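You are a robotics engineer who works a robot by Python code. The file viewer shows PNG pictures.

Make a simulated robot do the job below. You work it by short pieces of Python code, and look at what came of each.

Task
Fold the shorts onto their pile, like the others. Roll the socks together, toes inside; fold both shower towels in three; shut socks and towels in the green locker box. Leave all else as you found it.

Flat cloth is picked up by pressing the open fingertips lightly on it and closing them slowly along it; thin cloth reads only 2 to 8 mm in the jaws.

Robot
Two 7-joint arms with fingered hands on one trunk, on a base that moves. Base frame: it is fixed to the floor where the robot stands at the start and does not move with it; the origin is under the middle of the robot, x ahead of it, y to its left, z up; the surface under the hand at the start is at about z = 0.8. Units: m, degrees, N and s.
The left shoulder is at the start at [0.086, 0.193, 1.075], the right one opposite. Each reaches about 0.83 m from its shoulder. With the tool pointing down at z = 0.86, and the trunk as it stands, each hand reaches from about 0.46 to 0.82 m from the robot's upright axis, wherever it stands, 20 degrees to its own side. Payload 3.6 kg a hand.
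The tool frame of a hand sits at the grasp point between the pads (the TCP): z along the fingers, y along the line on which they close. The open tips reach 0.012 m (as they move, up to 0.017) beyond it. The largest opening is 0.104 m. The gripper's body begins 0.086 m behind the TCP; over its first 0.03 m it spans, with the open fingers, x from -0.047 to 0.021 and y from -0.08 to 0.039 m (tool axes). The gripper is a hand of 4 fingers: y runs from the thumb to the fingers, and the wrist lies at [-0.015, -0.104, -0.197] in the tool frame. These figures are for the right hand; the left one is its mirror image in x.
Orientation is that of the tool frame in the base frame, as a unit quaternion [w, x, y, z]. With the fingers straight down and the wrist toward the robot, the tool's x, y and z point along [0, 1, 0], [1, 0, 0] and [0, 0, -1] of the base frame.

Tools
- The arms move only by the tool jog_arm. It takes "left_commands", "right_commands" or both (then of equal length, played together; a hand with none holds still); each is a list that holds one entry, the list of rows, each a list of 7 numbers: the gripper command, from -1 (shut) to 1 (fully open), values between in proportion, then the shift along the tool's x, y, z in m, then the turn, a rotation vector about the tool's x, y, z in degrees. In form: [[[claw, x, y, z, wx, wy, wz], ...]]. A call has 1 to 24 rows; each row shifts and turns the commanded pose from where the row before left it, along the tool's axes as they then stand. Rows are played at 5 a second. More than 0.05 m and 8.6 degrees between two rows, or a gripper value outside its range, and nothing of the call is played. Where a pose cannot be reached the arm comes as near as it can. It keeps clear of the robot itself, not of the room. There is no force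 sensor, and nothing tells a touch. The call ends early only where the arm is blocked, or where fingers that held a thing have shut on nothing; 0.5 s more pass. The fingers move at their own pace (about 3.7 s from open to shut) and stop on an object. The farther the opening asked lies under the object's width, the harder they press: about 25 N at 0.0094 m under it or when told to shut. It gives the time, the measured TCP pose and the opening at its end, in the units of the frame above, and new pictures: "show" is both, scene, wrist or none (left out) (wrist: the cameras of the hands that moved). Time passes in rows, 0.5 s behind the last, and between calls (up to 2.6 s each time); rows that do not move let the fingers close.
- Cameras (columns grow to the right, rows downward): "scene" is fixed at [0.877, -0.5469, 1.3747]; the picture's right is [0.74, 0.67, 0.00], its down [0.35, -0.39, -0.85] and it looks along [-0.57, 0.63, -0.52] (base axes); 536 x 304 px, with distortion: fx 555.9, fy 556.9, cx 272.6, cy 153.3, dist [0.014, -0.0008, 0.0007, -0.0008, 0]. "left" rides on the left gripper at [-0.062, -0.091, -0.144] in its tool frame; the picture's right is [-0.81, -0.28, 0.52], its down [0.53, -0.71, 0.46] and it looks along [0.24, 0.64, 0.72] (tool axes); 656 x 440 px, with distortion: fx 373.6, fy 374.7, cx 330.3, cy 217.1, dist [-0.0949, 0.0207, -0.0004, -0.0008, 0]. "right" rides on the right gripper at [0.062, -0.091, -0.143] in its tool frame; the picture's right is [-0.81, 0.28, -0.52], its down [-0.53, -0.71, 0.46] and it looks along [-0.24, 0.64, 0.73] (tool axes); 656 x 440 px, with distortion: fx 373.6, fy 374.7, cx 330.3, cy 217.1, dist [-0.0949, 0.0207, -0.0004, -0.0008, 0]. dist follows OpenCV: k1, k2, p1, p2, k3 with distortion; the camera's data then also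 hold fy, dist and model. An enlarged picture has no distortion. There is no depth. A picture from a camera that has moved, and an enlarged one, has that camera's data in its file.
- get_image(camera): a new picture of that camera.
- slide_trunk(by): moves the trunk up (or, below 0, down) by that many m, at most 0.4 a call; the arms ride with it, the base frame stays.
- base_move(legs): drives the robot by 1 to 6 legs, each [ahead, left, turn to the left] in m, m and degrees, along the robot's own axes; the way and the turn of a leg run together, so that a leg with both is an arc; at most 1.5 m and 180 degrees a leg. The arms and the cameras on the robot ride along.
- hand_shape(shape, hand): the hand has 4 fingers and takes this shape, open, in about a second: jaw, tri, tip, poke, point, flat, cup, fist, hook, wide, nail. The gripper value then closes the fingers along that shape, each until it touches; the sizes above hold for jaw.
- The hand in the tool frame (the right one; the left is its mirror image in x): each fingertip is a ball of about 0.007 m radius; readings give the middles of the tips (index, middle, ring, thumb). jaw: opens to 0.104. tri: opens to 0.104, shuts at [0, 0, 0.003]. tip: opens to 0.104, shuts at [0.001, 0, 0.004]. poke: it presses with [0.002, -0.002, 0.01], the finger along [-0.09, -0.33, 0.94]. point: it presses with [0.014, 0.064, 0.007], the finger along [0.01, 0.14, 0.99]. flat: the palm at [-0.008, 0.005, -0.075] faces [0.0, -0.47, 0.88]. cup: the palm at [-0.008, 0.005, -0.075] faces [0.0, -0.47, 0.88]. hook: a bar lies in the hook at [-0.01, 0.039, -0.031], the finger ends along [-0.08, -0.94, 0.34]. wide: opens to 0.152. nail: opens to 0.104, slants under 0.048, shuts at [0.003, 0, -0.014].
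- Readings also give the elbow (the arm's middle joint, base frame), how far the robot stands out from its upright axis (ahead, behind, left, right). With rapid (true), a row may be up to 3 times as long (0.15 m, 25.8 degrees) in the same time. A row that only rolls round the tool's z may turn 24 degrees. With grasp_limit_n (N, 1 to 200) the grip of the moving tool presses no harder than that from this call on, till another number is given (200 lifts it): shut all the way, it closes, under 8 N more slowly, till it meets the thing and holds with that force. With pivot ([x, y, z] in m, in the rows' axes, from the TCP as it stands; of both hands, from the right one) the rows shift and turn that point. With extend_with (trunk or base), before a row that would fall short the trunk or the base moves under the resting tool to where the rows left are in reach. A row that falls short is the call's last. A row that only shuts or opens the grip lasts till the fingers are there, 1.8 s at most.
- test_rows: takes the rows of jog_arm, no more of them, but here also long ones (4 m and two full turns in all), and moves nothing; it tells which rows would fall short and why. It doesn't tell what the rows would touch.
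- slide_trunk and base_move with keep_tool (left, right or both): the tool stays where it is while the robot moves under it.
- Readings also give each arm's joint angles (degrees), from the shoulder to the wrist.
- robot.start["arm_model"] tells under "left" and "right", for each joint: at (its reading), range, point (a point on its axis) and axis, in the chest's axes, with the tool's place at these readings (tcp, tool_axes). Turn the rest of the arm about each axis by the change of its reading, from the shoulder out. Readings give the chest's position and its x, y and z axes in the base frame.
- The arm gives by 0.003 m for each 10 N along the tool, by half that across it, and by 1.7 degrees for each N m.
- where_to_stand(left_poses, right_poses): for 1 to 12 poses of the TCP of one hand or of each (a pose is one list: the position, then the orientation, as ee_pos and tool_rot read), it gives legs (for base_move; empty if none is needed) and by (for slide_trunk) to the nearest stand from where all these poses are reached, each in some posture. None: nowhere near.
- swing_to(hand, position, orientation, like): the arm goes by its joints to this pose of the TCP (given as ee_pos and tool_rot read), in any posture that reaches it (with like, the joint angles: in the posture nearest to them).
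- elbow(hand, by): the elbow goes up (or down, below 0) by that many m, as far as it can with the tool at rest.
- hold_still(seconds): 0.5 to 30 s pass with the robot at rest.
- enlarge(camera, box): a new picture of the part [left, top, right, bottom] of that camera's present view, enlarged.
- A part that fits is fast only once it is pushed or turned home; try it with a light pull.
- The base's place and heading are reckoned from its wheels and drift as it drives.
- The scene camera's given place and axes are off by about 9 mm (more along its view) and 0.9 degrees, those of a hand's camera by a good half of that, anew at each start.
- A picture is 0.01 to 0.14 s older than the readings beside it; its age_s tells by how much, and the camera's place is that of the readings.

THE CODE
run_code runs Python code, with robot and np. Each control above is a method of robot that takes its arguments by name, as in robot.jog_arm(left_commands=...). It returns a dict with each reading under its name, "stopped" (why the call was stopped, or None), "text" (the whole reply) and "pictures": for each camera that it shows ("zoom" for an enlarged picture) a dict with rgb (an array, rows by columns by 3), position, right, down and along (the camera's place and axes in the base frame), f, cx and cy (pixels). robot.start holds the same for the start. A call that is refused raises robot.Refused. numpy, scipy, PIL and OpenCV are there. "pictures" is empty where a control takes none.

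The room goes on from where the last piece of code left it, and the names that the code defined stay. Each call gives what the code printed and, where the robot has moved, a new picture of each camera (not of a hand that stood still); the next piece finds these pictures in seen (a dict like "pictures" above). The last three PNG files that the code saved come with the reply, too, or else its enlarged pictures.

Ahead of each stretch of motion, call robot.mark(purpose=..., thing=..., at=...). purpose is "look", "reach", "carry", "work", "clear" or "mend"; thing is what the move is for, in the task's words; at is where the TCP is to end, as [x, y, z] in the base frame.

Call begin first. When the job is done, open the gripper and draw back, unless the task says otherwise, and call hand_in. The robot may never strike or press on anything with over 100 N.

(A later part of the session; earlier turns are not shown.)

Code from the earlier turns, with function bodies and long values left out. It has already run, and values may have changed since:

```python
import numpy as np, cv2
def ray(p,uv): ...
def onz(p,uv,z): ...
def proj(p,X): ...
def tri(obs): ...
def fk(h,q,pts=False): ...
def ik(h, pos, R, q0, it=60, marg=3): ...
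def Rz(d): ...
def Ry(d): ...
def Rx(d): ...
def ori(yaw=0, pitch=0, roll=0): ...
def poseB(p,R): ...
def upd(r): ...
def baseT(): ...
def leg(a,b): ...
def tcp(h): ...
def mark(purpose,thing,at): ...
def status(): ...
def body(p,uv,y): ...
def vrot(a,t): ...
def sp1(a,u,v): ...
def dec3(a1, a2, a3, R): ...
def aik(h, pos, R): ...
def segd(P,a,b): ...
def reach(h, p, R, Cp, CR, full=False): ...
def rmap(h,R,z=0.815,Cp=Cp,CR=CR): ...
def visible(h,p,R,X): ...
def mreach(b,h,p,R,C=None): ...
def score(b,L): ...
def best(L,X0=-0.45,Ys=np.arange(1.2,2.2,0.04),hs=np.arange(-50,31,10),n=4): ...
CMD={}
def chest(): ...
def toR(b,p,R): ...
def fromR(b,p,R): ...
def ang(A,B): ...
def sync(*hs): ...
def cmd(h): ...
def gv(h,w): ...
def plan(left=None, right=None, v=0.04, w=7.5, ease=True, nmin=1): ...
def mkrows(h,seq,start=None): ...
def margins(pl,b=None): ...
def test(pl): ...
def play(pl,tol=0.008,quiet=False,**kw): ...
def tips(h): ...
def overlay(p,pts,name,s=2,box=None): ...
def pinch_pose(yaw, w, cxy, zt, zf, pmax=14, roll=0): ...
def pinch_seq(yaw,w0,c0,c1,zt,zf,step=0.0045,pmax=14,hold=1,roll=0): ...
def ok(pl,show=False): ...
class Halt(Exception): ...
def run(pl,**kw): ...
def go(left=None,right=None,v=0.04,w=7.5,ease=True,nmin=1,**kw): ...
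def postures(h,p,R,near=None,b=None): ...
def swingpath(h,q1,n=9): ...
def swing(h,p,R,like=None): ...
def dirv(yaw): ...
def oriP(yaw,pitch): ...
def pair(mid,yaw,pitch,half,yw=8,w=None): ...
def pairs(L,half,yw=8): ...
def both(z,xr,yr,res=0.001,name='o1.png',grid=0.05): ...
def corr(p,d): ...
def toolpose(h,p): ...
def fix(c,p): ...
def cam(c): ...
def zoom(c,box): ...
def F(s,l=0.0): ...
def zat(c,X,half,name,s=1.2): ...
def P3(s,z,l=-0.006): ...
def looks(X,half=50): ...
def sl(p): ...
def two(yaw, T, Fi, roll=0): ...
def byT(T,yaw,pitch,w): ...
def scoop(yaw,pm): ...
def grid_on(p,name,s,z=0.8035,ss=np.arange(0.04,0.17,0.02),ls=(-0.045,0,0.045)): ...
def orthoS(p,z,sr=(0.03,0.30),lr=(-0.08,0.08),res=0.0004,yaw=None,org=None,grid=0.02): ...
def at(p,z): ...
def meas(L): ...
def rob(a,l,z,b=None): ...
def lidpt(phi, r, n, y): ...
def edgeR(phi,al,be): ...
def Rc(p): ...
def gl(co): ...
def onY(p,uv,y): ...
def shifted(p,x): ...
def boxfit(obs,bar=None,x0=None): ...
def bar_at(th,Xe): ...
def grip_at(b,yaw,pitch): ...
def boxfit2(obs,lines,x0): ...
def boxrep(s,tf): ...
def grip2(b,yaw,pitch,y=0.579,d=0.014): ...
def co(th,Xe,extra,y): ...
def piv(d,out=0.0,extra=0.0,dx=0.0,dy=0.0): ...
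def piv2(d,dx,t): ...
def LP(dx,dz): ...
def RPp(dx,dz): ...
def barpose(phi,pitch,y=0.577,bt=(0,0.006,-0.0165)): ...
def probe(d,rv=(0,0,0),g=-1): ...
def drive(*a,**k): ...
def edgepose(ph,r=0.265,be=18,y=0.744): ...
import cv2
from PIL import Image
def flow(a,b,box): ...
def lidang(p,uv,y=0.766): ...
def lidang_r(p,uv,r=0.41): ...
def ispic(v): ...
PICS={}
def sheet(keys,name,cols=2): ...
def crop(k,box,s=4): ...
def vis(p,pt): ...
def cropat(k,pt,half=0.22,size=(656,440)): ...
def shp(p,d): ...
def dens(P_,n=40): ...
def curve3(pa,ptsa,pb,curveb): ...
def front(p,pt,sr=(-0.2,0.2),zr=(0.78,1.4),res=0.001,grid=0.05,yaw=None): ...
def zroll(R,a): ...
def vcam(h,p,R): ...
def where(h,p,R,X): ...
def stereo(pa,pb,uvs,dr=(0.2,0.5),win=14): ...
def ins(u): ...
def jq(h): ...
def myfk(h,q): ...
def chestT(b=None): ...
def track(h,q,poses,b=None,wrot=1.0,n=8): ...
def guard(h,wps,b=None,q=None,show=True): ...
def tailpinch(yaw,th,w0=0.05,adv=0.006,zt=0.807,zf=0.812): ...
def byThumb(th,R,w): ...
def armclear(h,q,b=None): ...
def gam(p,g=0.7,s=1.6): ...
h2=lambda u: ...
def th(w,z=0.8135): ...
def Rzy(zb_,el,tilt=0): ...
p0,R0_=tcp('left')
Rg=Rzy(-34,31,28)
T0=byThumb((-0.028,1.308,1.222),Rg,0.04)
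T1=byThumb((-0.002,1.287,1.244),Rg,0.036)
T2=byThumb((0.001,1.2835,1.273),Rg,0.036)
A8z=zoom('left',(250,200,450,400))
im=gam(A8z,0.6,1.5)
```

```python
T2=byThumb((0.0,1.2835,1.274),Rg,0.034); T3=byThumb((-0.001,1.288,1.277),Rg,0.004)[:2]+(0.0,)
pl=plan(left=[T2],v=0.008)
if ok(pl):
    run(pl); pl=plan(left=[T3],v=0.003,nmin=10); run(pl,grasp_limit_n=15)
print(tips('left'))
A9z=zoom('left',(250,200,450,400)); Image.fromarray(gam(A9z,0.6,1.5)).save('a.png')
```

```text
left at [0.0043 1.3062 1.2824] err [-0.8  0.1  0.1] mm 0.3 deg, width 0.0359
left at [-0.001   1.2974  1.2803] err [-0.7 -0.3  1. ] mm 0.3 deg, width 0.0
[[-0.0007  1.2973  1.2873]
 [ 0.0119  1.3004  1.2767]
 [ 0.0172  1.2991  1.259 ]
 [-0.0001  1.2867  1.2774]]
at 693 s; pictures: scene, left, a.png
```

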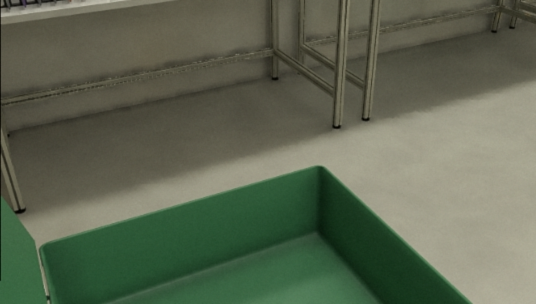

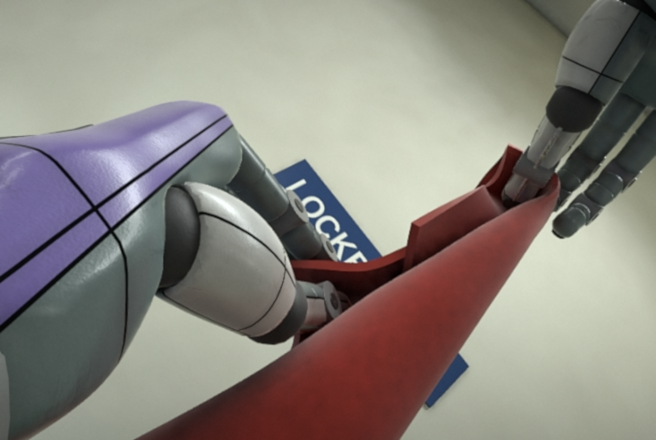

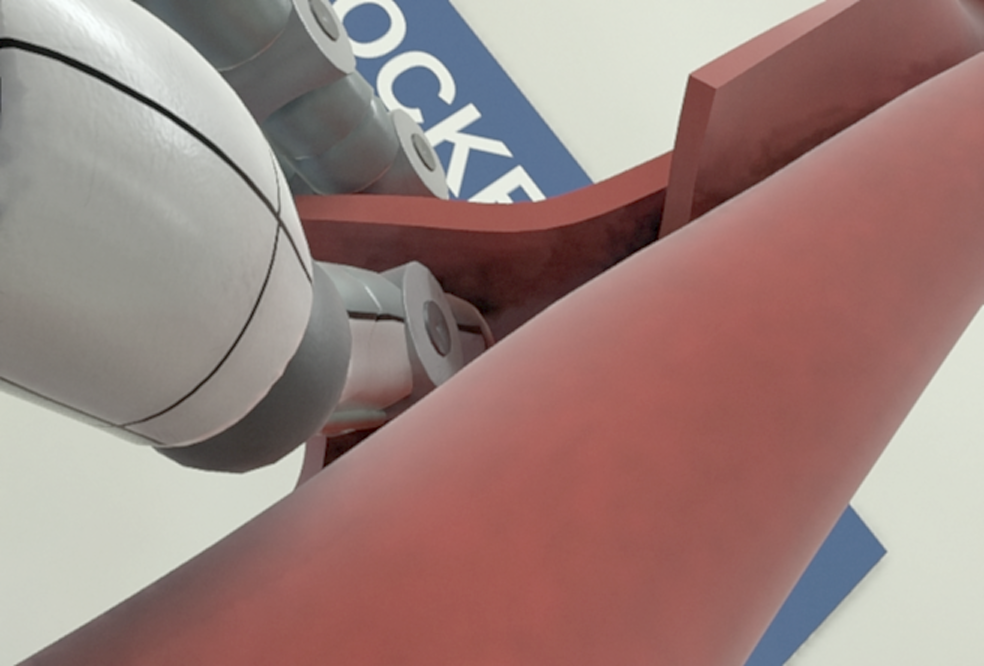

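```python
pR0,RR0=tcp('right'); pL0,RL0=tcp('left'); print(np.linalg.norm(pR0-pL0))
Rw=[(np.array([-0.02,1.265,1.36]),ori(-2,58),0.0),(np.array([-0.015,1.265,1.29]),ori(15,50),0.0),(np.array([-0.005,1.275,1.21]),ori(30,42),0.0),(np.array([0.0,1.30,1.15]),ori(38,38),0.0)]
dd=[(0.0,0.07,-0.098),(0,0.11,-0.05),(0,0.12,0.005),(0,0.105,0.058)]
Lo=[Rzy(-40,12,42),zroll(ori(-42,72),-25),zroll(ori(-38,48),-8),ori(-30,28)]
Lw=[(r_[0]+np.array(d),R,0.0) for r_,d,R in zip(Rw,dd,Lo)]
print([round(np.linalg.norm(d),3) for d in dd])
guard('left',Lw); guard('right',Rw)
pl=plan(left=Lw,right=Rw,v=0.02,w=6); print(ok(pl,True))
```

```text
0.12300235770098057
[np.float64(0.12), np.float64(0.121), np.float64(0.12), np.float64(0.12)]
left clear [0.197, 0.306, 0.409, 0.433] margin [38, 37, 20, 12] last q [158.  32. -95.  80.  91. -48.  28.] [-0.342  1.704  1.232]
right clear [0.407, 0.372, 0.34, 0.318] margin [23, 32, 40, 45] last q [125.  43. -60.  93.  75. -47.  16.] [-0.328  0.987  1.094]
left 20 rows, margins [19, 26, 31, 35, 39, 37, 36, 35, 35, 36, 36, 38, 40, 42, 45, 48, 48, 44, 41, 39]
right 20 rows, margins [26, 27, 29, 30, 32, 33, 34, 36, 37, 39, 41, 43, 46, 47, 48, 48, 49, 49, 50, 50]
True
at 694 s; pictures: scene
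```

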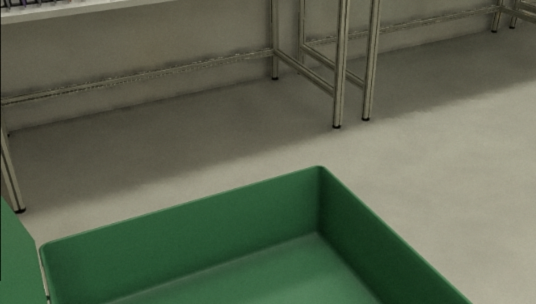

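```python
Rw=[(np.array([0.0,1.295,1.375]),ori(-2,58),0.0),(np.array([0.01,1.325,1.31]),ori(15,50),0.0),(np.array([-0.005,1.325,1.23]),ori(30,42),0.0),(np.array([-0.025,1.325,1.16]),ori(38,38),0.0)]
Lw=[(r_[0]+np.array(d),R,0.0) for r_,d,R in zip(Rw,dd,Lo)]
guard('left',Lw); guard('right',Rw)
pl=plan(left=Lw,right=Rw,v=0.02,w=6)
if ok(pl,True):
    mark('work','red shower towel',Lw[-1][0]); run(pl)
status()
```

```text
left clear [0.208, 0.336, 0.447, 0.454] margin [41, 40, 4, 0] last q [ 170.   36. -109.   86.  101.  -41.   27.] [-0.381  1.724  1.263]
right clear [0.414, 0.385, 0.348, 0.317] margin [21, 29, 37, 45] last q [125.  42. -59.  99.  70. -51.  24.] [-0.324  0.992  1.097]
left 20 rows, margins [19, 25, 31, 38, 42, 40, 40, 40, 41, 42, 43, 45, 46, 47, 48, 50, 46, 44, 38, 36]
right 20 rows, margins [27, 28, 30, 32, 33, 34, 35, 36, 37, 39, 40, 42, 42, 44, 45, 47, 49, 47, 46, 45]
left at [-0.0255  1.4303  1.2187] err [-0.5  0.3  0.7] mm 0.2 deg, width 0.0
right at [-0.0262  1.3252  1.1602] err [-1.2  0.2  0.2] mm 0.2 deg, width 0.0101
t 698.1 base [-0.6584  1.3733  0.2   ] chest [-0.5913  1.3728  1.0869] trunk [-0.305, 0.231]
left [-0.0255  1.4303  1.2187] z [ 0.4082 -0.2361 -0.8819] y [ 0.7646 -0.4394  0.4715] w 0.0 q [156.1, 37.2, -87.0, 85.7, 87.8, -53.7, 28.1] elb [-0.3513  1.7313  1.218 ]
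right [-0.0262  1.3252  1.1602] z [ 0.4823  0.382  -0.7883] y [0.622  0.4844 0.6152] w 0.0101 q [125.0, 41.5, -58.1, 99.0, 69.5, -51.4, 23.8] elb [-0.3238  0.9921  1.096 ]
at 698 s; pictures: scene, right, left
```

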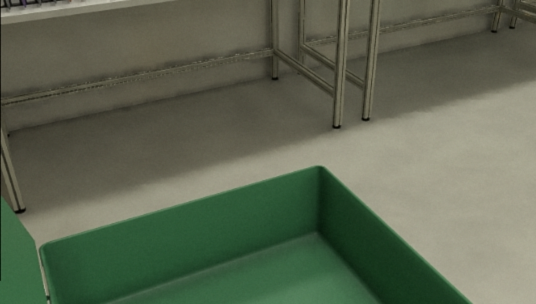

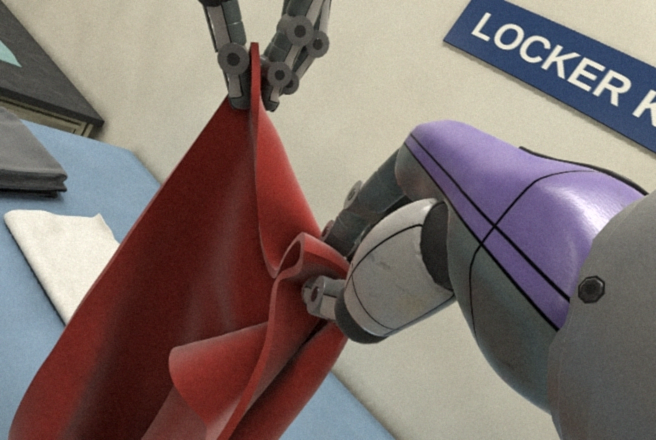

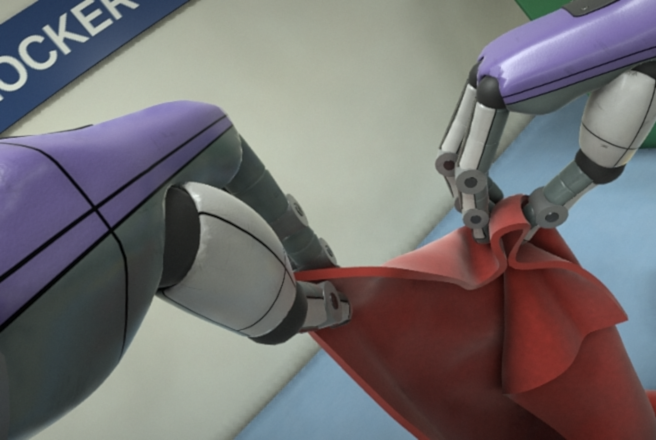

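```python
pR0,RR0=tcp('right')
pl=plan(right=[(pR0+[0,0.005,-0.01],RR0,0.04)],v=0.003,nmin=6)
mark('clear','red shower towel',(-0.11,1.24,1.02)); run(pl)
Rw=[(pR0+[-0.045,-0.05,0.0],ori(38,38),0.05),(np.array([-0.11,1.24,1.03]),ori(35,30),0.05)]
guard('right',Rw); pl=plan(right=Rw,v=0.025)
if ok(pl,True): run(pl)
```

```text
right at [-0.0266  1.3296  1.1508] err [-0.3 -0.6  0.6] mm 0.1 deg, width 0.0394
right clear [0.33, 0.329] margin [35, 20] last q [110.  66. -58. 124.  67. -47.  30.] [-0.426  0.905  1.054]
right 10 rows, margins [42, 38, 35, 34, 31, 29, 26, 23, 20, 19]
right at [-0.1102  1.2402  1.0311] err [-0.2  0.2  1.1] mm 0.1 deg, width 0.0491
at 705 s; pictures: scene, right
```

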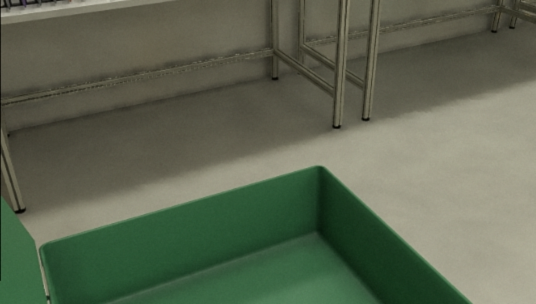

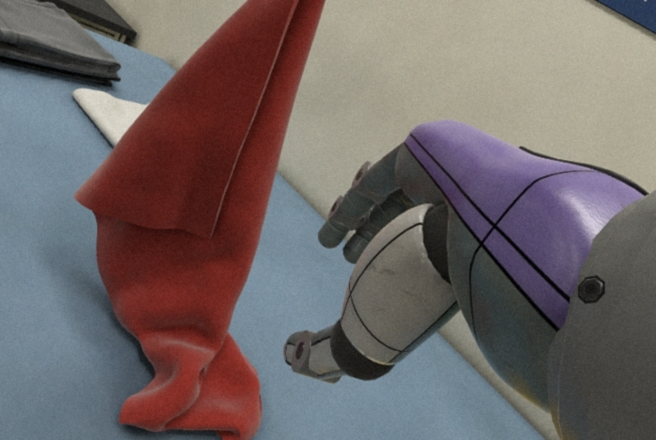

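```python
D7={c:cam(c) for c in ('left','right')}; G0=tcp('left')[0]
sheet([D7['left'],D7['right']],'a.png')
Image.fromarray(gam({'rgb':front(D7['right'],G0,sr=(-0.2,0.25),zr=(0.7,1.25),res=0.0007)},0.6,1)).save('c.png')
```

```text
at 705 s; pictures: a.png, c.png
```

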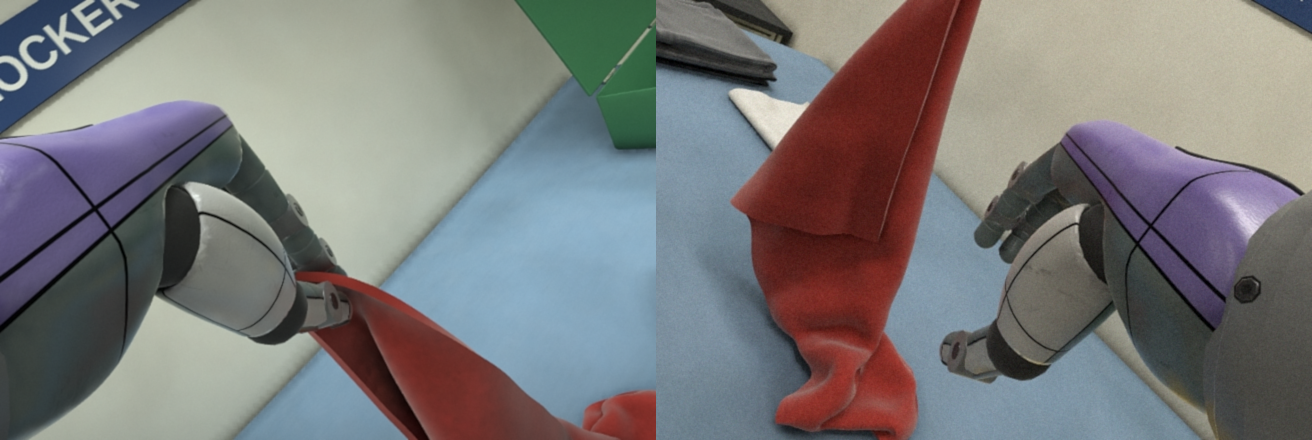

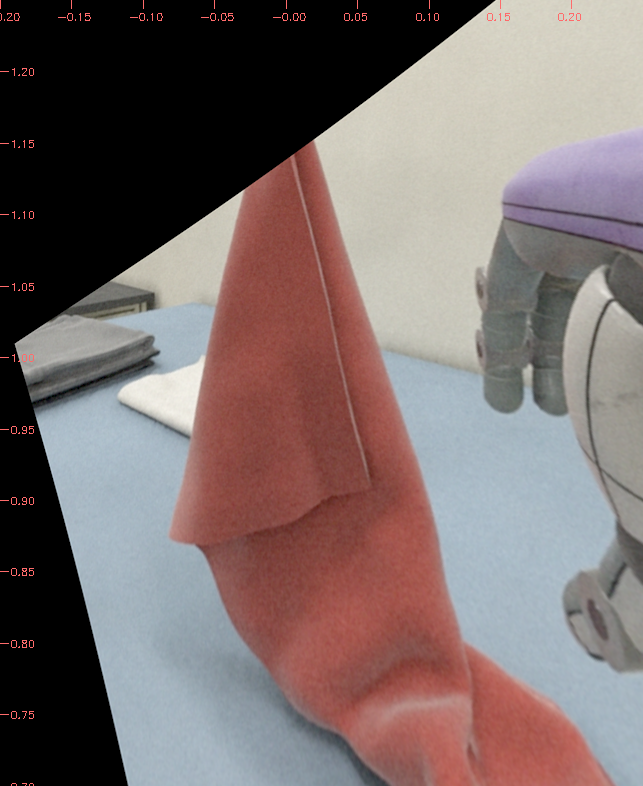

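```python
p=D7['right']; o=np.array(p['position'])
def rdir(p,u):
    r_=ray(p,u); d=np.array(r_[1] if isinstance(r_,tuple) else r_); return d/np.linalg.norm(d)
d=rdir(p,(213,235))
for s in np.arange(0.26,0.44,0.03): print(round(s,2),np.round(o+s*d,3),round(np.linalg.norm(o+s*d-G0),3))
for u in [(122,425),(260,410),(140,345),(225,438)]: print(u,np.round(onz(p,u,0.81),3))
print(onz(D7['left'],(585,412),0.82),onz(D7['left'],(650,395),0.82))
za=zoom('right',(60,130,300,400)); Image.fromarray(gam(za,0.55,2)).save('a.png')
```

```text
0.26 [-0.091  1.326  0.983] 0.265
0.29 [-0.07   1.341  0.968] 0.27
0.32 [-0.049  1.356  0.952] 0.277
0.35 [-0.028  1.37   0.937] 0.287
0.38 [-0.006  1.385  0.922] 0.301
0.41 [0.015 1.4   0.907] 0.316
(122, 425) [-0.106  1.294  0.81 ]
(260, 410) [0.018 1.241 0.81 ]
(140, 345) [-0.054  1.355  0.81 ]
(225, 438) [-0.035  1.239  0.81 ]
[0.0437 1.2951 0.82  ] [-0.0018  1.2422  0.82  ]
at 705 s; pictures: a.png
```

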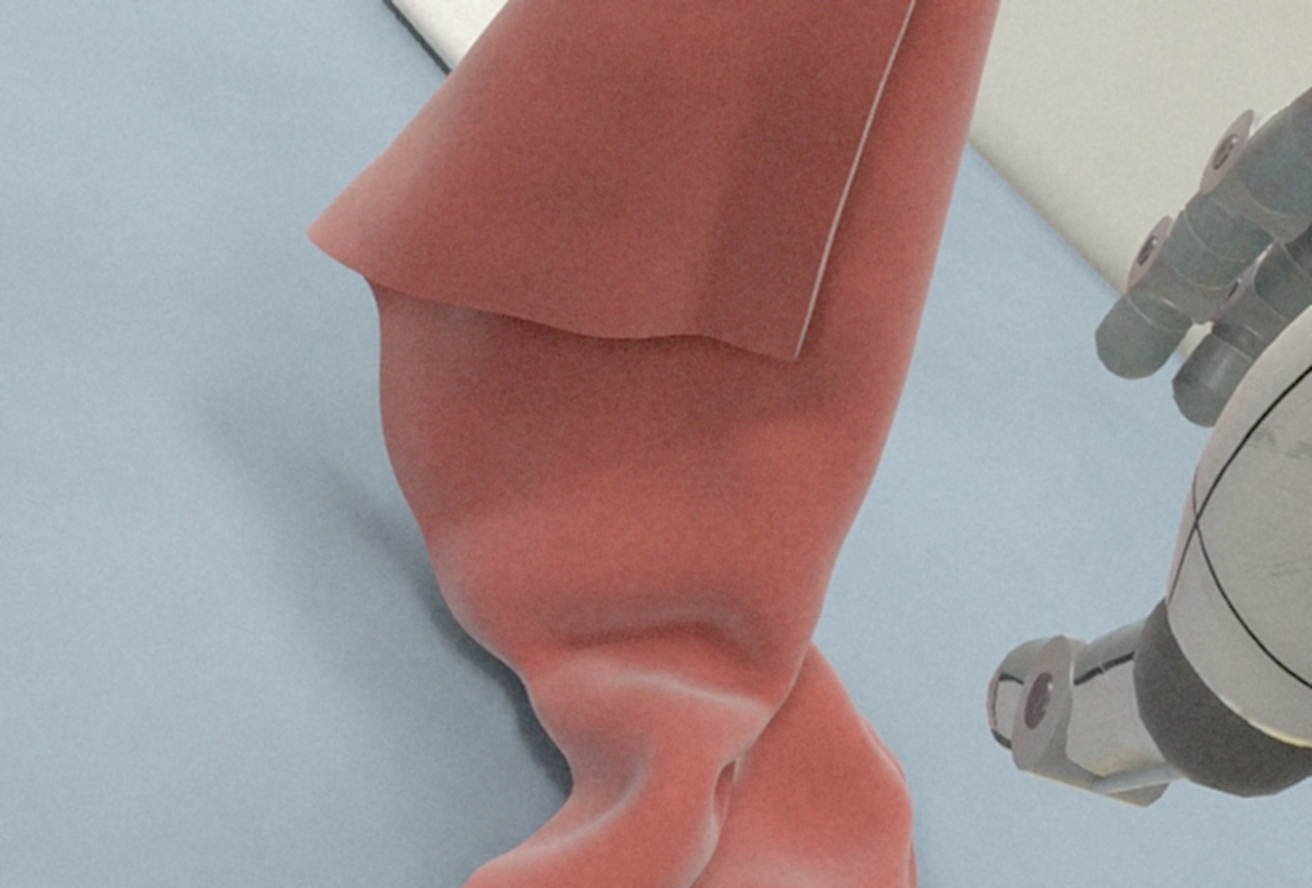

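```python
def Rzr(zb_,el,tilt=0):
    z=np.r_[np.cos(np.radians(el))*dirv(zb_),np.sin(np.radians(el))]; y=np.r_[dirv(zb_-90),0]
    return np.column_stack([np.cross(y,z),y,z])@Rz(-tilt)
print(np.round(Rzr(90,0,20),2))
Cg=np.array([-0.028,1.37,0.94]); B7z=zoom('right',(130,170,290,300))
for zb_,el,t in [(95,-30,15),(85,-30,15),(95,-45,10),(80,-45,10),(70,-30,20)]:
    Rg=Rzr(zb_,el,t); pg=Cg-0.09*Rg[:,2]
    print((zb_,el,t),np.round(pg,3),where('right',pg,Rg,Cg),round(mreach(baseT(),'right',Cg+[0,0.015,0.015],Rg))); guard('right',[(pg,Rg),(Cg+[0,0.015,0.015],Rg)])
```

```text
[[-0.34  0.94  0.  ]
 [ 0.    0.    1.  ]
 [ 0.94  0.34  0.  ]]
(95, -30, 15) [-0.021  1.292  0.985] [262. 330.] 55
right clear [0.215, 0.202] margin [50, 55] last q [101.  39. -65.  89. 101. -27.  30.] [-0.331  1.005  0.983]
(85, -30, 15) [-0.035  1.292  0.985] [262. 330.] 45
right clear [0.228, 0.198] margin [44, 46] last q [ 97.  40. -62.  98.  64. -27.  67.] [-0.341  0.999  0.97 ]
(95, -45, 10) [-0.022  1.307  1.004] [262. 330.] 52
right clear [0.262, 0.231] margin [55, 53] last q [107.  37. -66.  91.  79. -43.  50.] [-0.315  1.016  1.009]
(80, -45, 10) [-0.039  1.307  1.004] [262. 330.] 42
right clear [0.264, 0.221] margin [39, 42] last q [103.  36. -63. 102.  51. -51.  81.] [-0.319  1.017  0.994]
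(70, -30, 20) [-0.055  1.297  0.985] [262. 330.] 36
right clear [0.227, 0.178] margin [28, 36] last q [ 86.  36. -52. 108.  28. -39.  92.] [-0.353  1.015  0.926]
at 705 s; pictures: 1197_zoom.png
```

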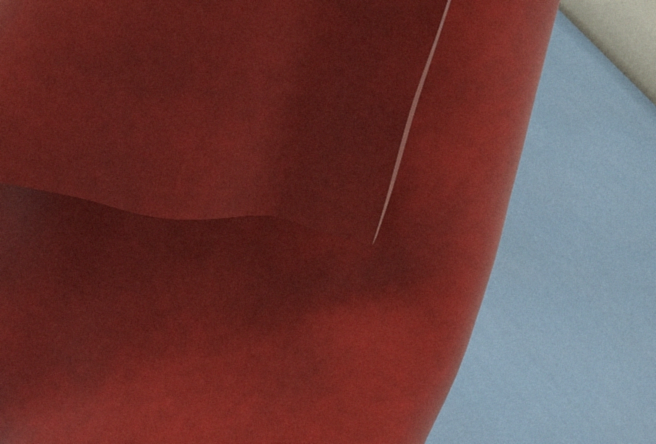

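```python
Rg=Rzr(95,-28,12); pg=Cg-0.11*Rg[:,2]+[-0.015,0,0]
pl=plan(right=[(pg,Rg,0.045)],v=0.02,w=7)
if ok(pl,True):
    mark('reach','red shower towel',Cg); run(pl)
B8=cam('right'); B8z=zoom('right',(160,220,380,440))
Image.fromarray(np.hstack([gam(B7z,0.55,1),gam(B8z,0.55,1)])).save('a.png')
```

```text
right 10 rows, margins [21, 25, 29, 33, 37, 41, 45, 49, 52, 51]
right at [-0.0349  1.2736  0.9925] err [-0.4  0.3  0.9] mm 0.3 deg, width 0.0452
at 708 s; pictures: scene, right, a.png
```

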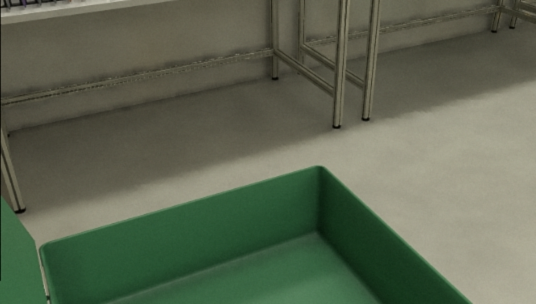

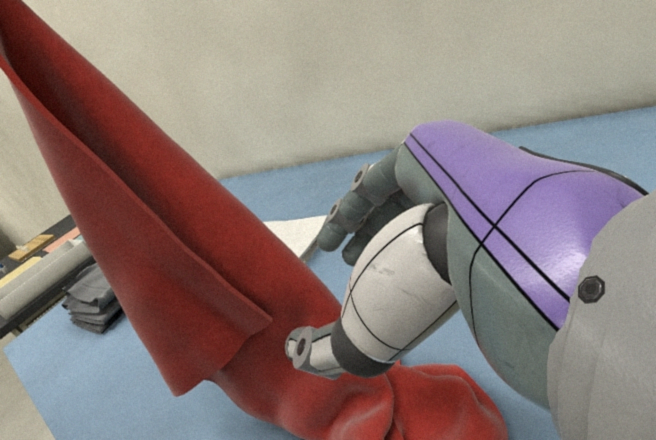

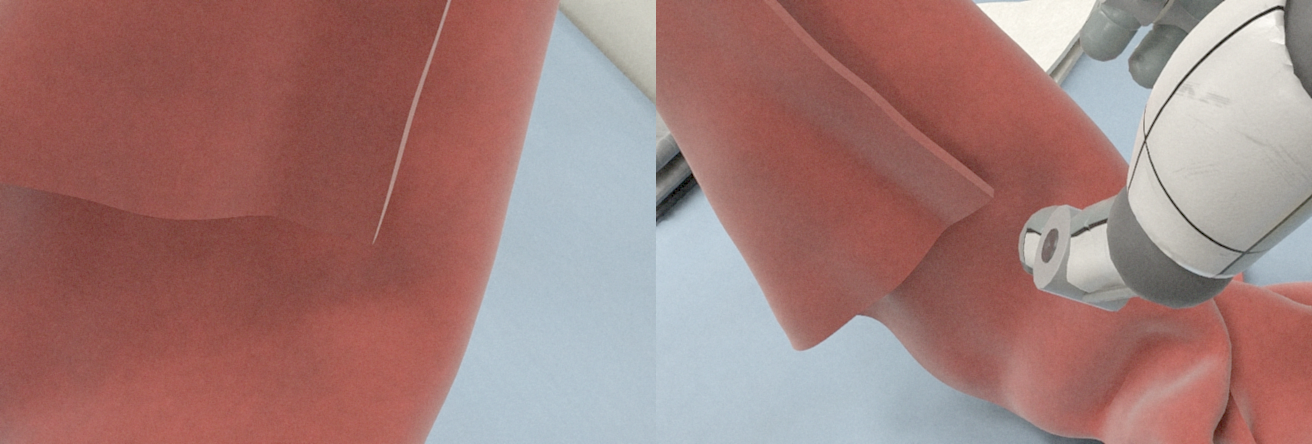

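```python
print('R1',tri([(B7z,(374,243)),(B8z,(336,196))]))
print('short'); E=curve3(B7z,[(386,200),(400,150),(418,90),(435,40),(447,0)],B8z,[(336,196),(300,168),(260,135),(215,92),(170,55),(110,0)])
print('lower'); E=curve3(B7z,[(330,230),(275,215),(190,220),(100,205),(10,185)],B8z,[(336,198),(292,225),(270,253),(240,285),(200,315),(170,338),(145,350)])
print('behind')
o_=stereo(B8z,B7z,[(330,120),(380,150),(360,60),(420,150),(330,260),(280,60),(290,300)],(0.22,0.40),30)
```

```text
R1 (array([-0.0323,  1.3559,  0.9432]), [0.00028089380084475954, 0.0002808938008448551])
short
(386, 200) [-0.0346  1.3584  0.9556] 0.0002 [312. 177.]
(400, 150) [-0.0373  1.3614  0.9702] 0.0 [281. 153.]
(418, 90) [-0.0396  1.365   0.987 ] 0.0003 [245. 121.]
(435, 40) [-0.0407  1.368   1.    ] 0.0 [218.  95.]
(447, 0) [-0.0424  1.37    1.0103] 0.0 [194.  75.]
lower
(330, 230) [-0.0277  1.3726  0.9315] 0.0 [330. 202.]
(275, 215) [-0.0491  1.3739  0.9375] 0.0 [285. 234.]
(190, 220) [-0.1022  1.3497  0.9626] 0.0002 [170. 338.]
(100, 205) [-0.0986  1.3762  0.9435] 0.0011 [170. 338.]
(10, 185) [-0.0943  1.4078  0.9215] 0.0016 [170. 338.]
behind
(330, 120) 0.39 [-0.0375  1.3191  0.9908]
(380, 150) 0.23 [-0.0177  1.3369  0.9554]
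(360, 60) 0.85 [0.0165 1.3696 0.9672]
(420, 150) 0.88 [0.0104 1.3568 0.9239]
(330, 260) 0.66 [-0.0661  1.311   0.9646]
(280, 60) 0.21 [-0.0124  1.3716  0.9914]
(290, 300) 0.3 [-0.0644  1.3667  0.9222]
at 708 s; pictures: none, as the robot has not moved
```

```python
Rg=Rzr(120,-22,8); P_=np.array([-0.049,1.372,0.962]); yv=Rg[:,1]; zv=Rg[:,2]
w=0.042; Tg=P_+(0.018-(w/2+0.007))*yv-0.003*zv
Rw=[(Tg-0.055*zv,Rg,w),(Tg,Rg,w)]
guard('right',Rw); pl=plan(right=Rw,v=0.014,w=5)
if ok(pl,True): run(pl)
print(tips('right'))
B9z=zoom('right',(200,180,400,400)); Image.fromarray(gam(B9z,0.55,1.5)).save('a.png')
```

```text
right clear [0.197, 0.178] margin [35, 38] last q [ 97.  30. -51.  67. 126. -61.   2.] [-0.314  1.045  0.964]
right 10 rows, margins [51, 46, 46, 45, 43, 41, 42, 43, 41, 41]
right at [-0.056   1.3648  0.9626] err [-0.   0.6  0.8] mm 0.1 deg, width 0.0421
[[-0.0368  1.384   0.9699]
 [-0.0307  1.3797  0.955 ]
 [-0.0235  1.3736  0.9403]
 [-0.0814  1.3509  0.9581]]
at 710 s; pictures: scene, right, a.png
```

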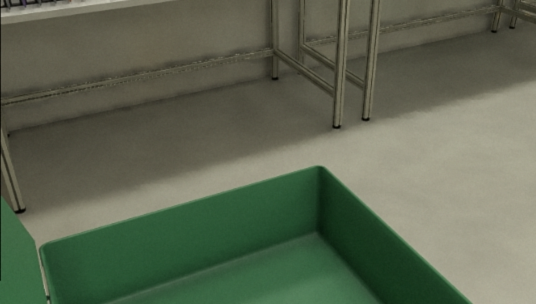

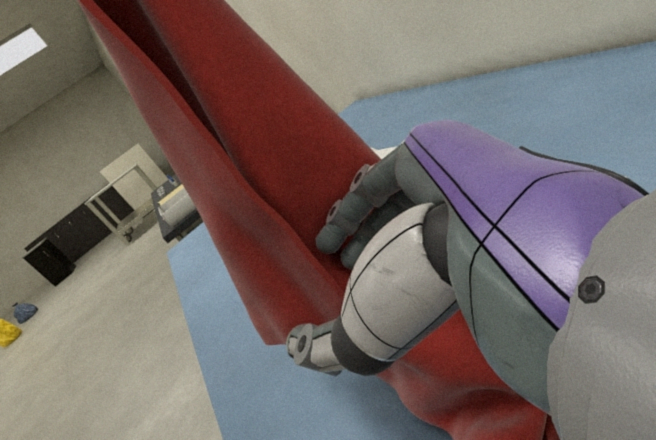

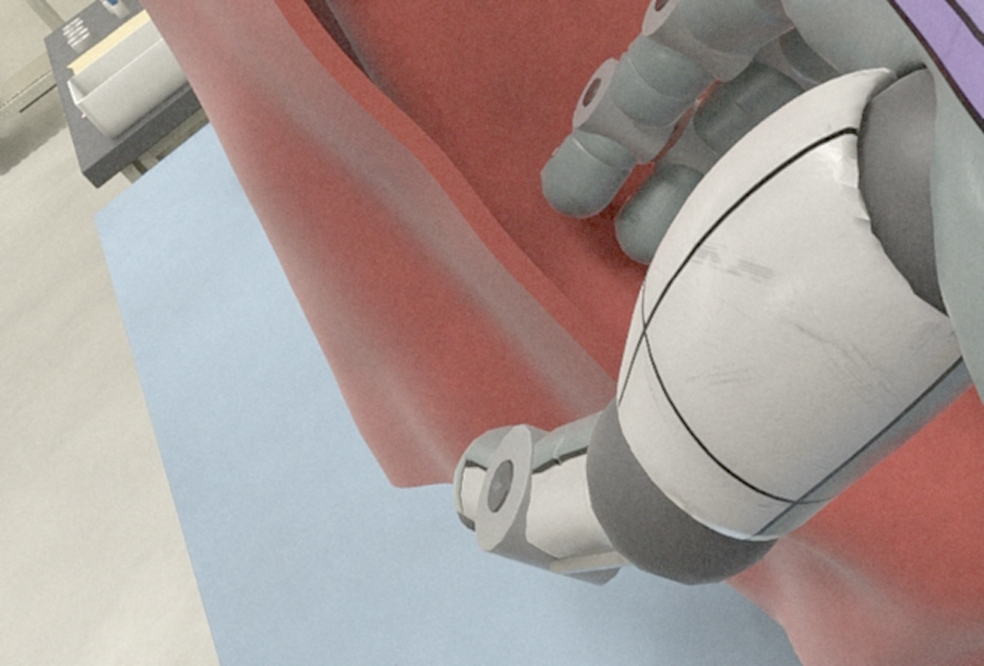

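```python
Tg2=Tg+0.006*yv+0.004*zv
pl=plan(right=[(Tg2,Rg,0.0)],v=0.003,nmin=11); run(pl,grasp_limit_n=15)
print(tips('right'))
B9z=zoom('right',(200,180,400,400)); Image.fromarray(gam(B9z,0.55,1.5)).save('a.png')
```

```text
right at [-0.0526  1.3709  0.9622] err [0.2 0.2 1.1] mm 0.2 deg, width 0.0082
[[-0.046   1.3821  0.967 ]
 [-0.043   1.3758  0.9529]
 [-0.0381  1.3676  0.9377]
 [-0.0551  1.3689  0.9614]]
at 715 s; pictures: scene, right, a.png
```

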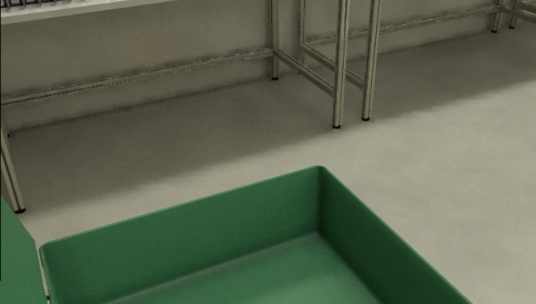

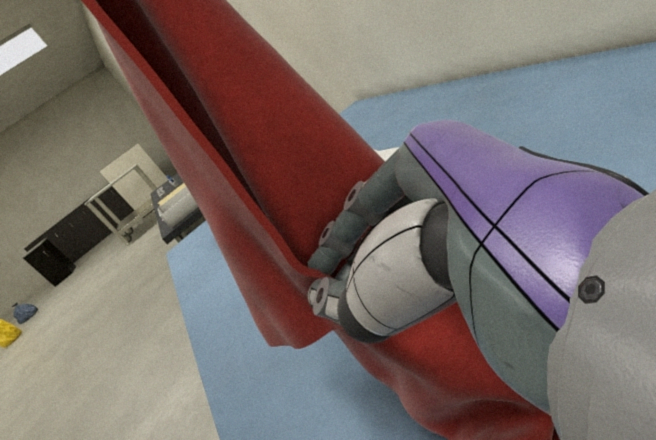

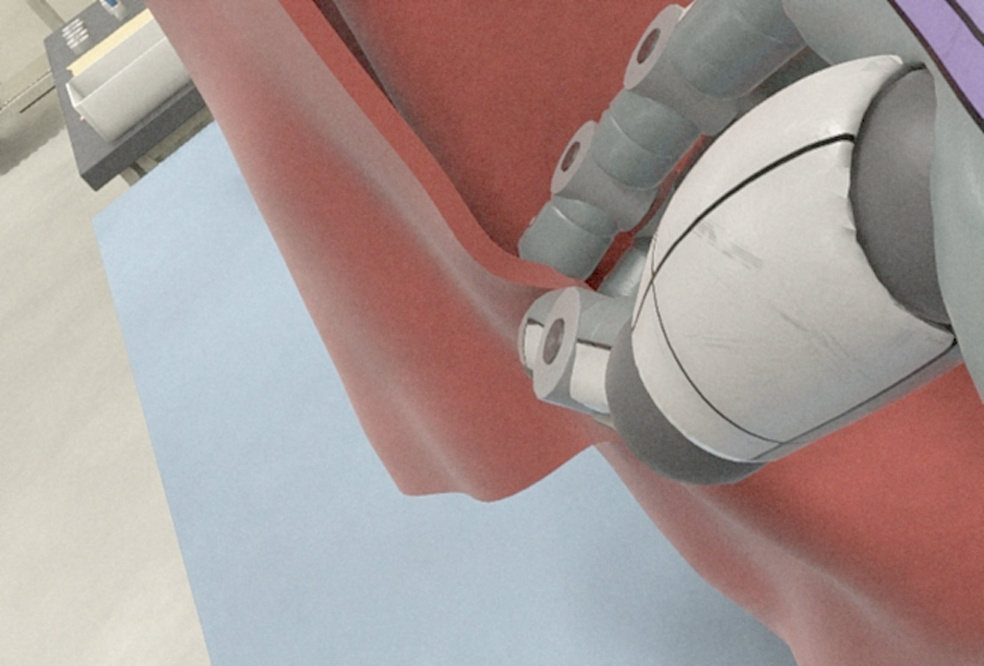

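```python
import inspect
status()
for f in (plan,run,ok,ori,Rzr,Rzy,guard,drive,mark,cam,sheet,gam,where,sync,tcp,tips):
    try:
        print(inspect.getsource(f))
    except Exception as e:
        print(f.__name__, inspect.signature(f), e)
```

```text
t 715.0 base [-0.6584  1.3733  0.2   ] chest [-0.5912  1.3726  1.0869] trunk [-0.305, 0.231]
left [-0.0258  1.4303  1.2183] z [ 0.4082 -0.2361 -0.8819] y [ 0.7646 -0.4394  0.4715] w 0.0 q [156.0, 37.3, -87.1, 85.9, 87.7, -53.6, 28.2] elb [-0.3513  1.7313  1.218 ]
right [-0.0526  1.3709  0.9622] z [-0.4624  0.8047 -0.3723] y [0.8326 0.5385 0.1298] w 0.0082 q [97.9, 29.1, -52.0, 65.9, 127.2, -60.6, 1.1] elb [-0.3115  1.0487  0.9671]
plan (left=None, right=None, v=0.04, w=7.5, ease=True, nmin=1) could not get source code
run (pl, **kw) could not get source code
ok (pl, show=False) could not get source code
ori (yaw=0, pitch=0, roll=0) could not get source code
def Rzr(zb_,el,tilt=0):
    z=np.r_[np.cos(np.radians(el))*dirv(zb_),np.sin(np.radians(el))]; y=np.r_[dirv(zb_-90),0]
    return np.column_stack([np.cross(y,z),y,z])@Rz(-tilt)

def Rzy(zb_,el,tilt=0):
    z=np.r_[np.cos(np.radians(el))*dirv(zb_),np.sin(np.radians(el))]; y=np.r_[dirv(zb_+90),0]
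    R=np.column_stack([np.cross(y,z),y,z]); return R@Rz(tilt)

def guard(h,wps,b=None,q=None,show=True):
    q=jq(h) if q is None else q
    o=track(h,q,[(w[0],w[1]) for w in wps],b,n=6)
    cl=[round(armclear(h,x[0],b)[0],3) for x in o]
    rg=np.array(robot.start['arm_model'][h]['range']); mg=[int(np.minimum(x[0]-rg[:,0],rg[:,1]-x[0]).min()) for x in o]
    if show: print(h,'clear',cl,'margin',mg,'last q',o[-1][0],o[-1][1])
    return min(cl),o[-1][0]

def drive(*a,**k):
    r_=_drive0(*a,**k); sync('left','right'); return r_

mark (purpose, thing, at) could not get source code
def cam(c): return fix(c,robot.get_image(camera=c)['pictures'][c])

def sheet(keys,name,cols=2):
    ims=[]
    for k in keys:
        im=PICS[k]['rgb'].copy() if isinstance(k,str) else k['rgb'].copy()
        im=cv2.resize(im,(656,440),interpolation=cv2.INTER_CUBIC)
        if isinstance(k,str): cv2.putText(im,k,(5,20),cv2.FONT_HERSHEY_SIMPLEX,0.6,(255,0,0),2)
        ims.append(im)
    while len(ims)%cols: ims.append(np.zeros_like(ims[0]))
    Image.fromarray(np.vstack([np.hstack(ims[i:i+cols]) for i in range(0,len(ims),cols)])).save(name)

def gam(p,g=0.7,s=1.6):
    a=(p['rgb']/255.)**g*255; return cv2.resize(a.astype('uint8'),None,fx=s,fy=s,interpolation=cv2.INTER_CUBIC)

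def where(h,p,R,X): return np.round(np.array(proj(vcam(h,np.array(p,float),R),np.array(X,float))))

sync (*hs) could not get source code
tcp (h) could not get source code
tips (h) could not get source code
at 715 s; pictures: none, as the robot has not moved
```

```python
PICS['l']=cam('left');PICS['r']=cam('right');PICS['s']=cam('scene')
sheet(['l','r','s'],'a.png')
print(CMD)
print(tips('left'),tips('right'))
print(ori(0,0), ori(0,60))
```

```text
{'left': (array([0.6336, 0.0545, 1.218 ]), array([[ 0.503 ,  0.7631,  0.4058],
       [ 0.8643, -0.4441, -0.2362],
       [ 0.    ,  0.4695, -0.8829]])), 'right': (array([ 0.6056, -0.0048,  0.9611]), array([[-0.3051,  0.8334, -0.4608],
       [ 0.2527,  0.5374,  0.8046],
       [ 0.9182,  0.129 , -0.3746]]))}
[[-0.0236  1.4245  1.2158]
 [-0.0152  1.4369  1.216 ]
 [-0.0126  1.4551  1.2165]
 [-0.0312  1.4349  1.2097]] [[-0.046   1.3821  0.967 ]
 [-0.043   1.3758  0.9529]
 [-0.0381  1.3676  0.9377]
 [-0.0551  1.3689  0.9614]]
[[ 0.  1.  0.]
 [ 1.  0.  0.]
 [ 0.  0. -1.]] [[ 0.     0.5    0.866]
 [ 1.     0.     0.   ]
 [ 0.     0.866 -0.5  ]]
at 715 s; pictures: a.png
```

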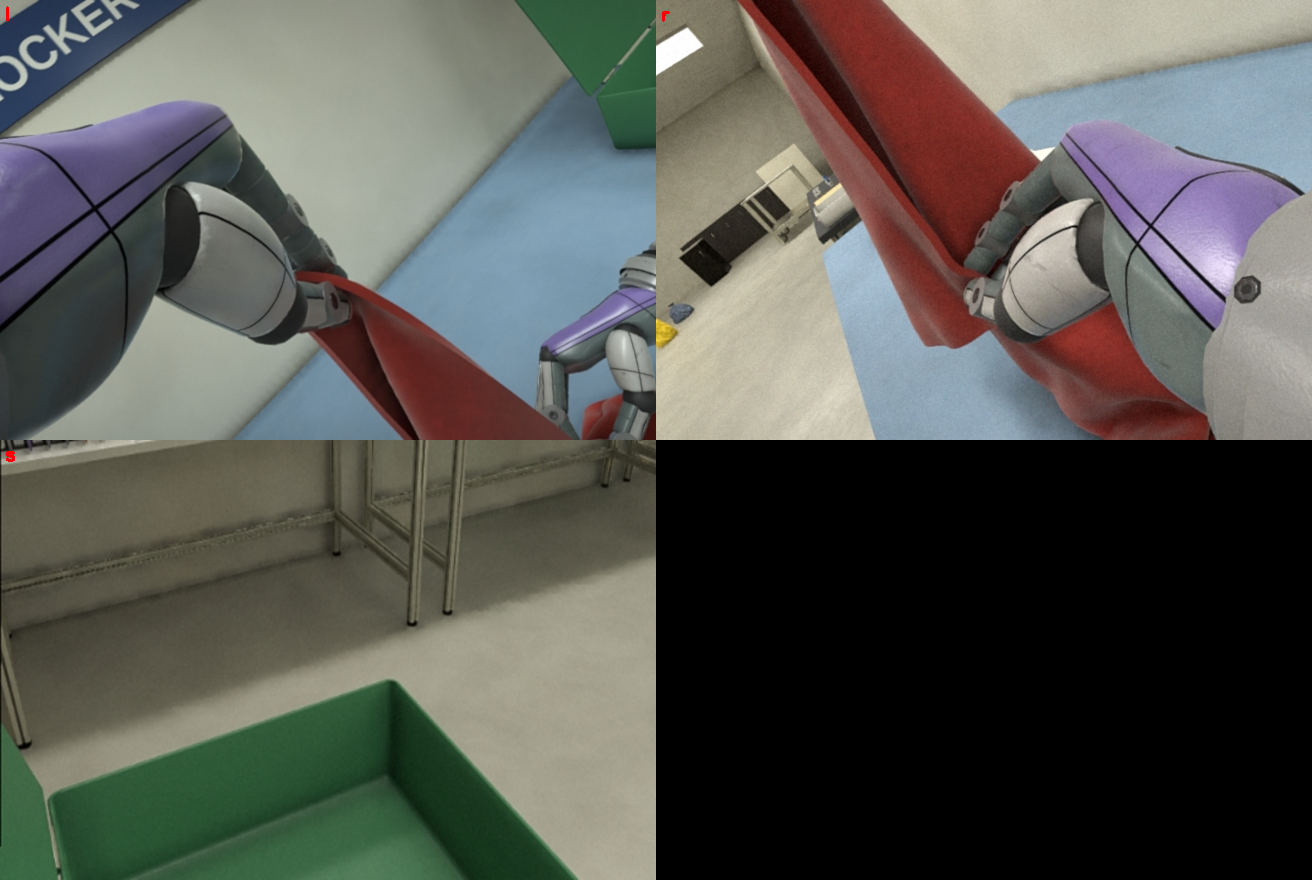

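```python
from scipy.spatial.transform import Rotation as Rot_, Slerp as Slerp_
pL0,RL0=tcp('left');pR0,RR0=tcp('right')
print(pL0,pR0,np.linalg.norm(pL0-pR0))
pL1=np.array([-0.09,1.495,1.36]); RL1=ori(-15,62)
RR1=ori(10,62)
sL=Slerp_([0,1],Rot_.from_matrix([RL0,RL1])); sR=Slerp_([0,1],Rot_.from_matrix([RR0,RR1]))
d0=(pR0-pL0); D0=np.linalg.norm(d0); d0/=D0; d1=np.array([0,-1.,0]); om=np.arccos(d0@d1)
WL=[];WR=[]
for s in np.linspace(0,1,7)[1:]:
    d=(np.sin((1-s)*om)*d0+np.sin(s*om)*d1)/np.sin(om)
    pl_=pL0+(pL1-pL0)*s
    WL.append((pl_,sL(s).as_matrix(),0)); WR.append((pl_+d*(D0-0.02*min(1,3*s)),sR(s).as_matrix(),0))
    print(np.round(WL[-1][0],3),np.round(WR[-1][0],3),np.round(WR[-1][1][:,0]@(-d),2))
guard('left',WL);guard('right',WR)
pl=plan(left=WL,right=WR,v=0.03,w=7)
print(ok(pl,True))
print(np.degrees(np.linalg.norm(Rot_.from_matrix(RR0.T@RR1).as_rotvec())))
```

```text
[-0.0258  1.4303  1.2183] [-0.0526  1.3709  0.9622] 0.26428670038426055
[-0.036  1.441  1.242] [-0.06   1.33   1.014] 0.86
[-0.047  1.452  1.266] [-0.067  1.299  1.076] 0.83
[-0.058  1.463  1.289] [-0.074  1.271  1.138] 0.84
[-0.069  1.473  1.313] [-0.08   1.253  1.208] 0.88
[-0.079  1.484  1.336] [-0.085  1.246  1.282] 0.94
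[-0.09   1.495  1.36 ] [-0.09   1.251  1.36 ] 0.98
left clear [0.436, 0.441, 0.445, 0.448, 0.45, 0.45] margin [12, 10, 8, 7, 6, 6] last q [164.  52. -83. 109.  48. -53.  64.] [-0.414  1.793  1.218]
right clear [0.229, 0.289, 0.329, 0.355, 0.377, 0.411] margin [47, 44, 35, 30, 30, 23] last q [147.  45. -59. 110.  40. -70.  56.] [-0.361  0.976  1.181]
left 16 rows, margins [36, 36, 37, 37, 37, 37, 37, 37, 38, 38, 38, 37, 36, 35, 34, 34]
right 16 rows, margins [43, 47, 52, 50, 45, 41, 37, 34, 32, 30, 29, 29, 30, 31, 32, 33]
True
97.50928789146609
at 715 s; pictures: scene
```

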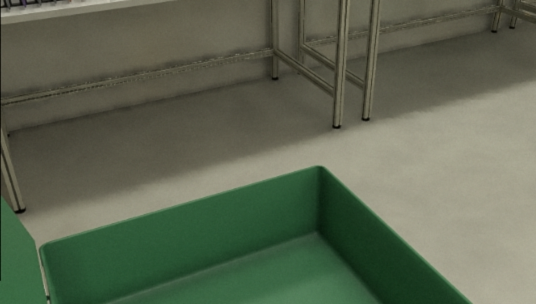

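```python
pL1=np.array([-0.10,1.495,1.35]); RL1=ori(-15,58); RR1=ori(10,58)
sL=Slerp_([0,1],Rot_.from_matrix([RL0,RL1])); sR=Slerp_([0,1],Rot_.from_matrix([RR0,RR1]))
WL=[];WR=[]
for s in np.linspace(0,1,7)[1:]:
    d=(np.sin((1-s)*om)*d0+np.sin(s*om)*d1)/np.sin(om)
    pl_=pL0+(pL1-pL0)*s
    WL.append((pl_,sL(s).as_matrix(),0)); WR.append((pl_+d*(D0-0.02*min(1,3*s)),sR(s).as_matrix(),0))
guard('left',WL);guard('right',WR)
pl=plan(left=WL,right=WR,v=0.025,w=6)
if ok(pl):
    mark('work','red shower towel',WR[-1][0])
    run(pl,grasp_limit_n=15)
status()
```

```text
left clear [0.436, 0.443, 0.445, 0.449, 0.452, 0.454] margin [12, 9, 8, 6, 5, 4] last q [166.  52. -83. 110.  54. -56.  62.] [-0.42   1.794  1.223]
right clear [0.229, 0.289, 0.331, 0.36, 0.385, 0.418] margin [47, 44, 35, 30, 30, 21] last q [149.  46. -59. 111.  45. -73.  55.] [-0.365  0.975  1.187]
left at [-0.1005  1.4953  1.3508] err [-0.5  0.3  0.8] mm 0.4 deg, width 0.0
right at [-0.1002  1.251   1.3507] err [-0.2  0.3  0.7] mm 0.3 deg, width 0.0074
t 719.3 base [-0.6583  1.3734  0.2   ] chest [-0.5911  1.3725  1.0869] trunk [-0.305, 0.231]
left [-0.1005  1.4953  1.3508] z [ 0.8157 -0.2244 -0.5332] y [ 0.5154 -0.1365  0.846 ] w 0.0 q [152.8, 49.8, -65.5, 109.8, 51.9, -63.5, 55.1] elb [-0.3873  1.7863  1.193 ]
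right [-0.1002  1.251   1.3507] z [ 0.8367  0.1458 -0.5278] y [0.5192 0.0953 0.8493] w 0.0074 q [148.2, 45.4, -58.8, 110.9, 45.2, -73.7, 54.9] elb [-0.3636  0.9755  1.186 ]
at 719 s; pictures: scene, right, left
```

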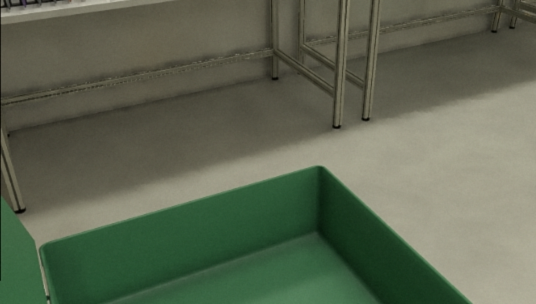

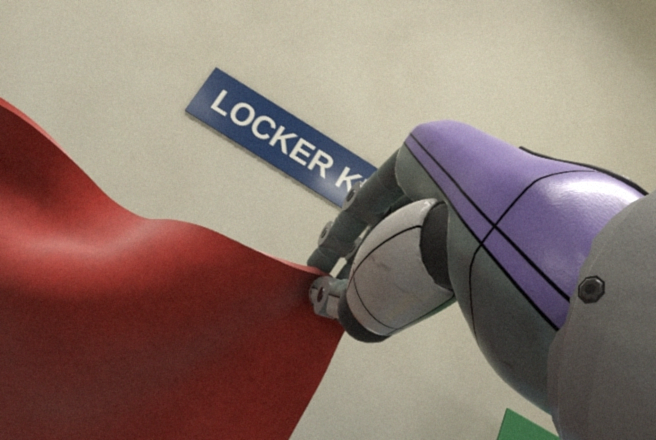

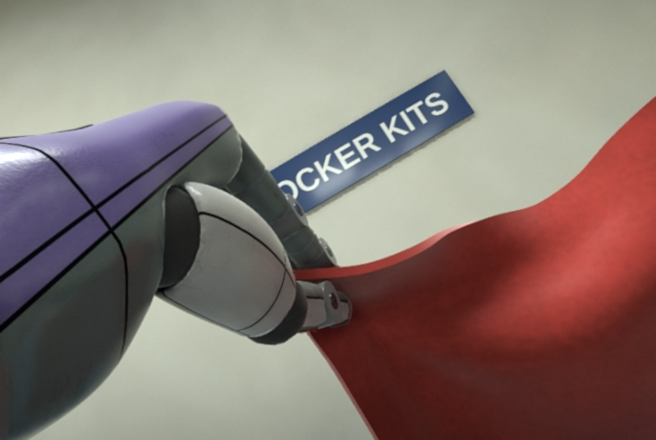

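```python
PICS['l']=cam('left');PICS['r']=cam('right')
Image.fromarray(np.hstack([gam(PICS['l'],0.8,1.3),gam(PICS['r'],0.8,1.3)])).save('a.png')
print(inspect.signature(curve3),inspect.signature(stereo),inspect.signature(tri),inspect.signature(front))
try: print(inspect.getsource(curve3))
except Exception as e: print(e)
```

```text
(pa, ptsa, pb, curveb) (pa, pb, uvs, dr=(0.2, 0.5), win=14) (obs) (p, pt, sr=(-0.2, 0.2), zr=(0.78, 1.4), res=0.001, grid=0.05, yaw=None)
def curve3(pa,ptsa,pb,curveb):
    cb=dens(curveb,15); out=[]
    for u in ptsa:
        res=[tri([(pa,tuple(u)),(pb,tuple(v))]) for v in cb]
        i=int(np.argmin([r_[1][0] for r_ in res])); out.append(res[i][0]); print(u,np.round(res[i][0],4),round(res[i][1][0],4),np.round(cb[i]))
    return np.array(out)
at 723 s; pictures: a.png
```

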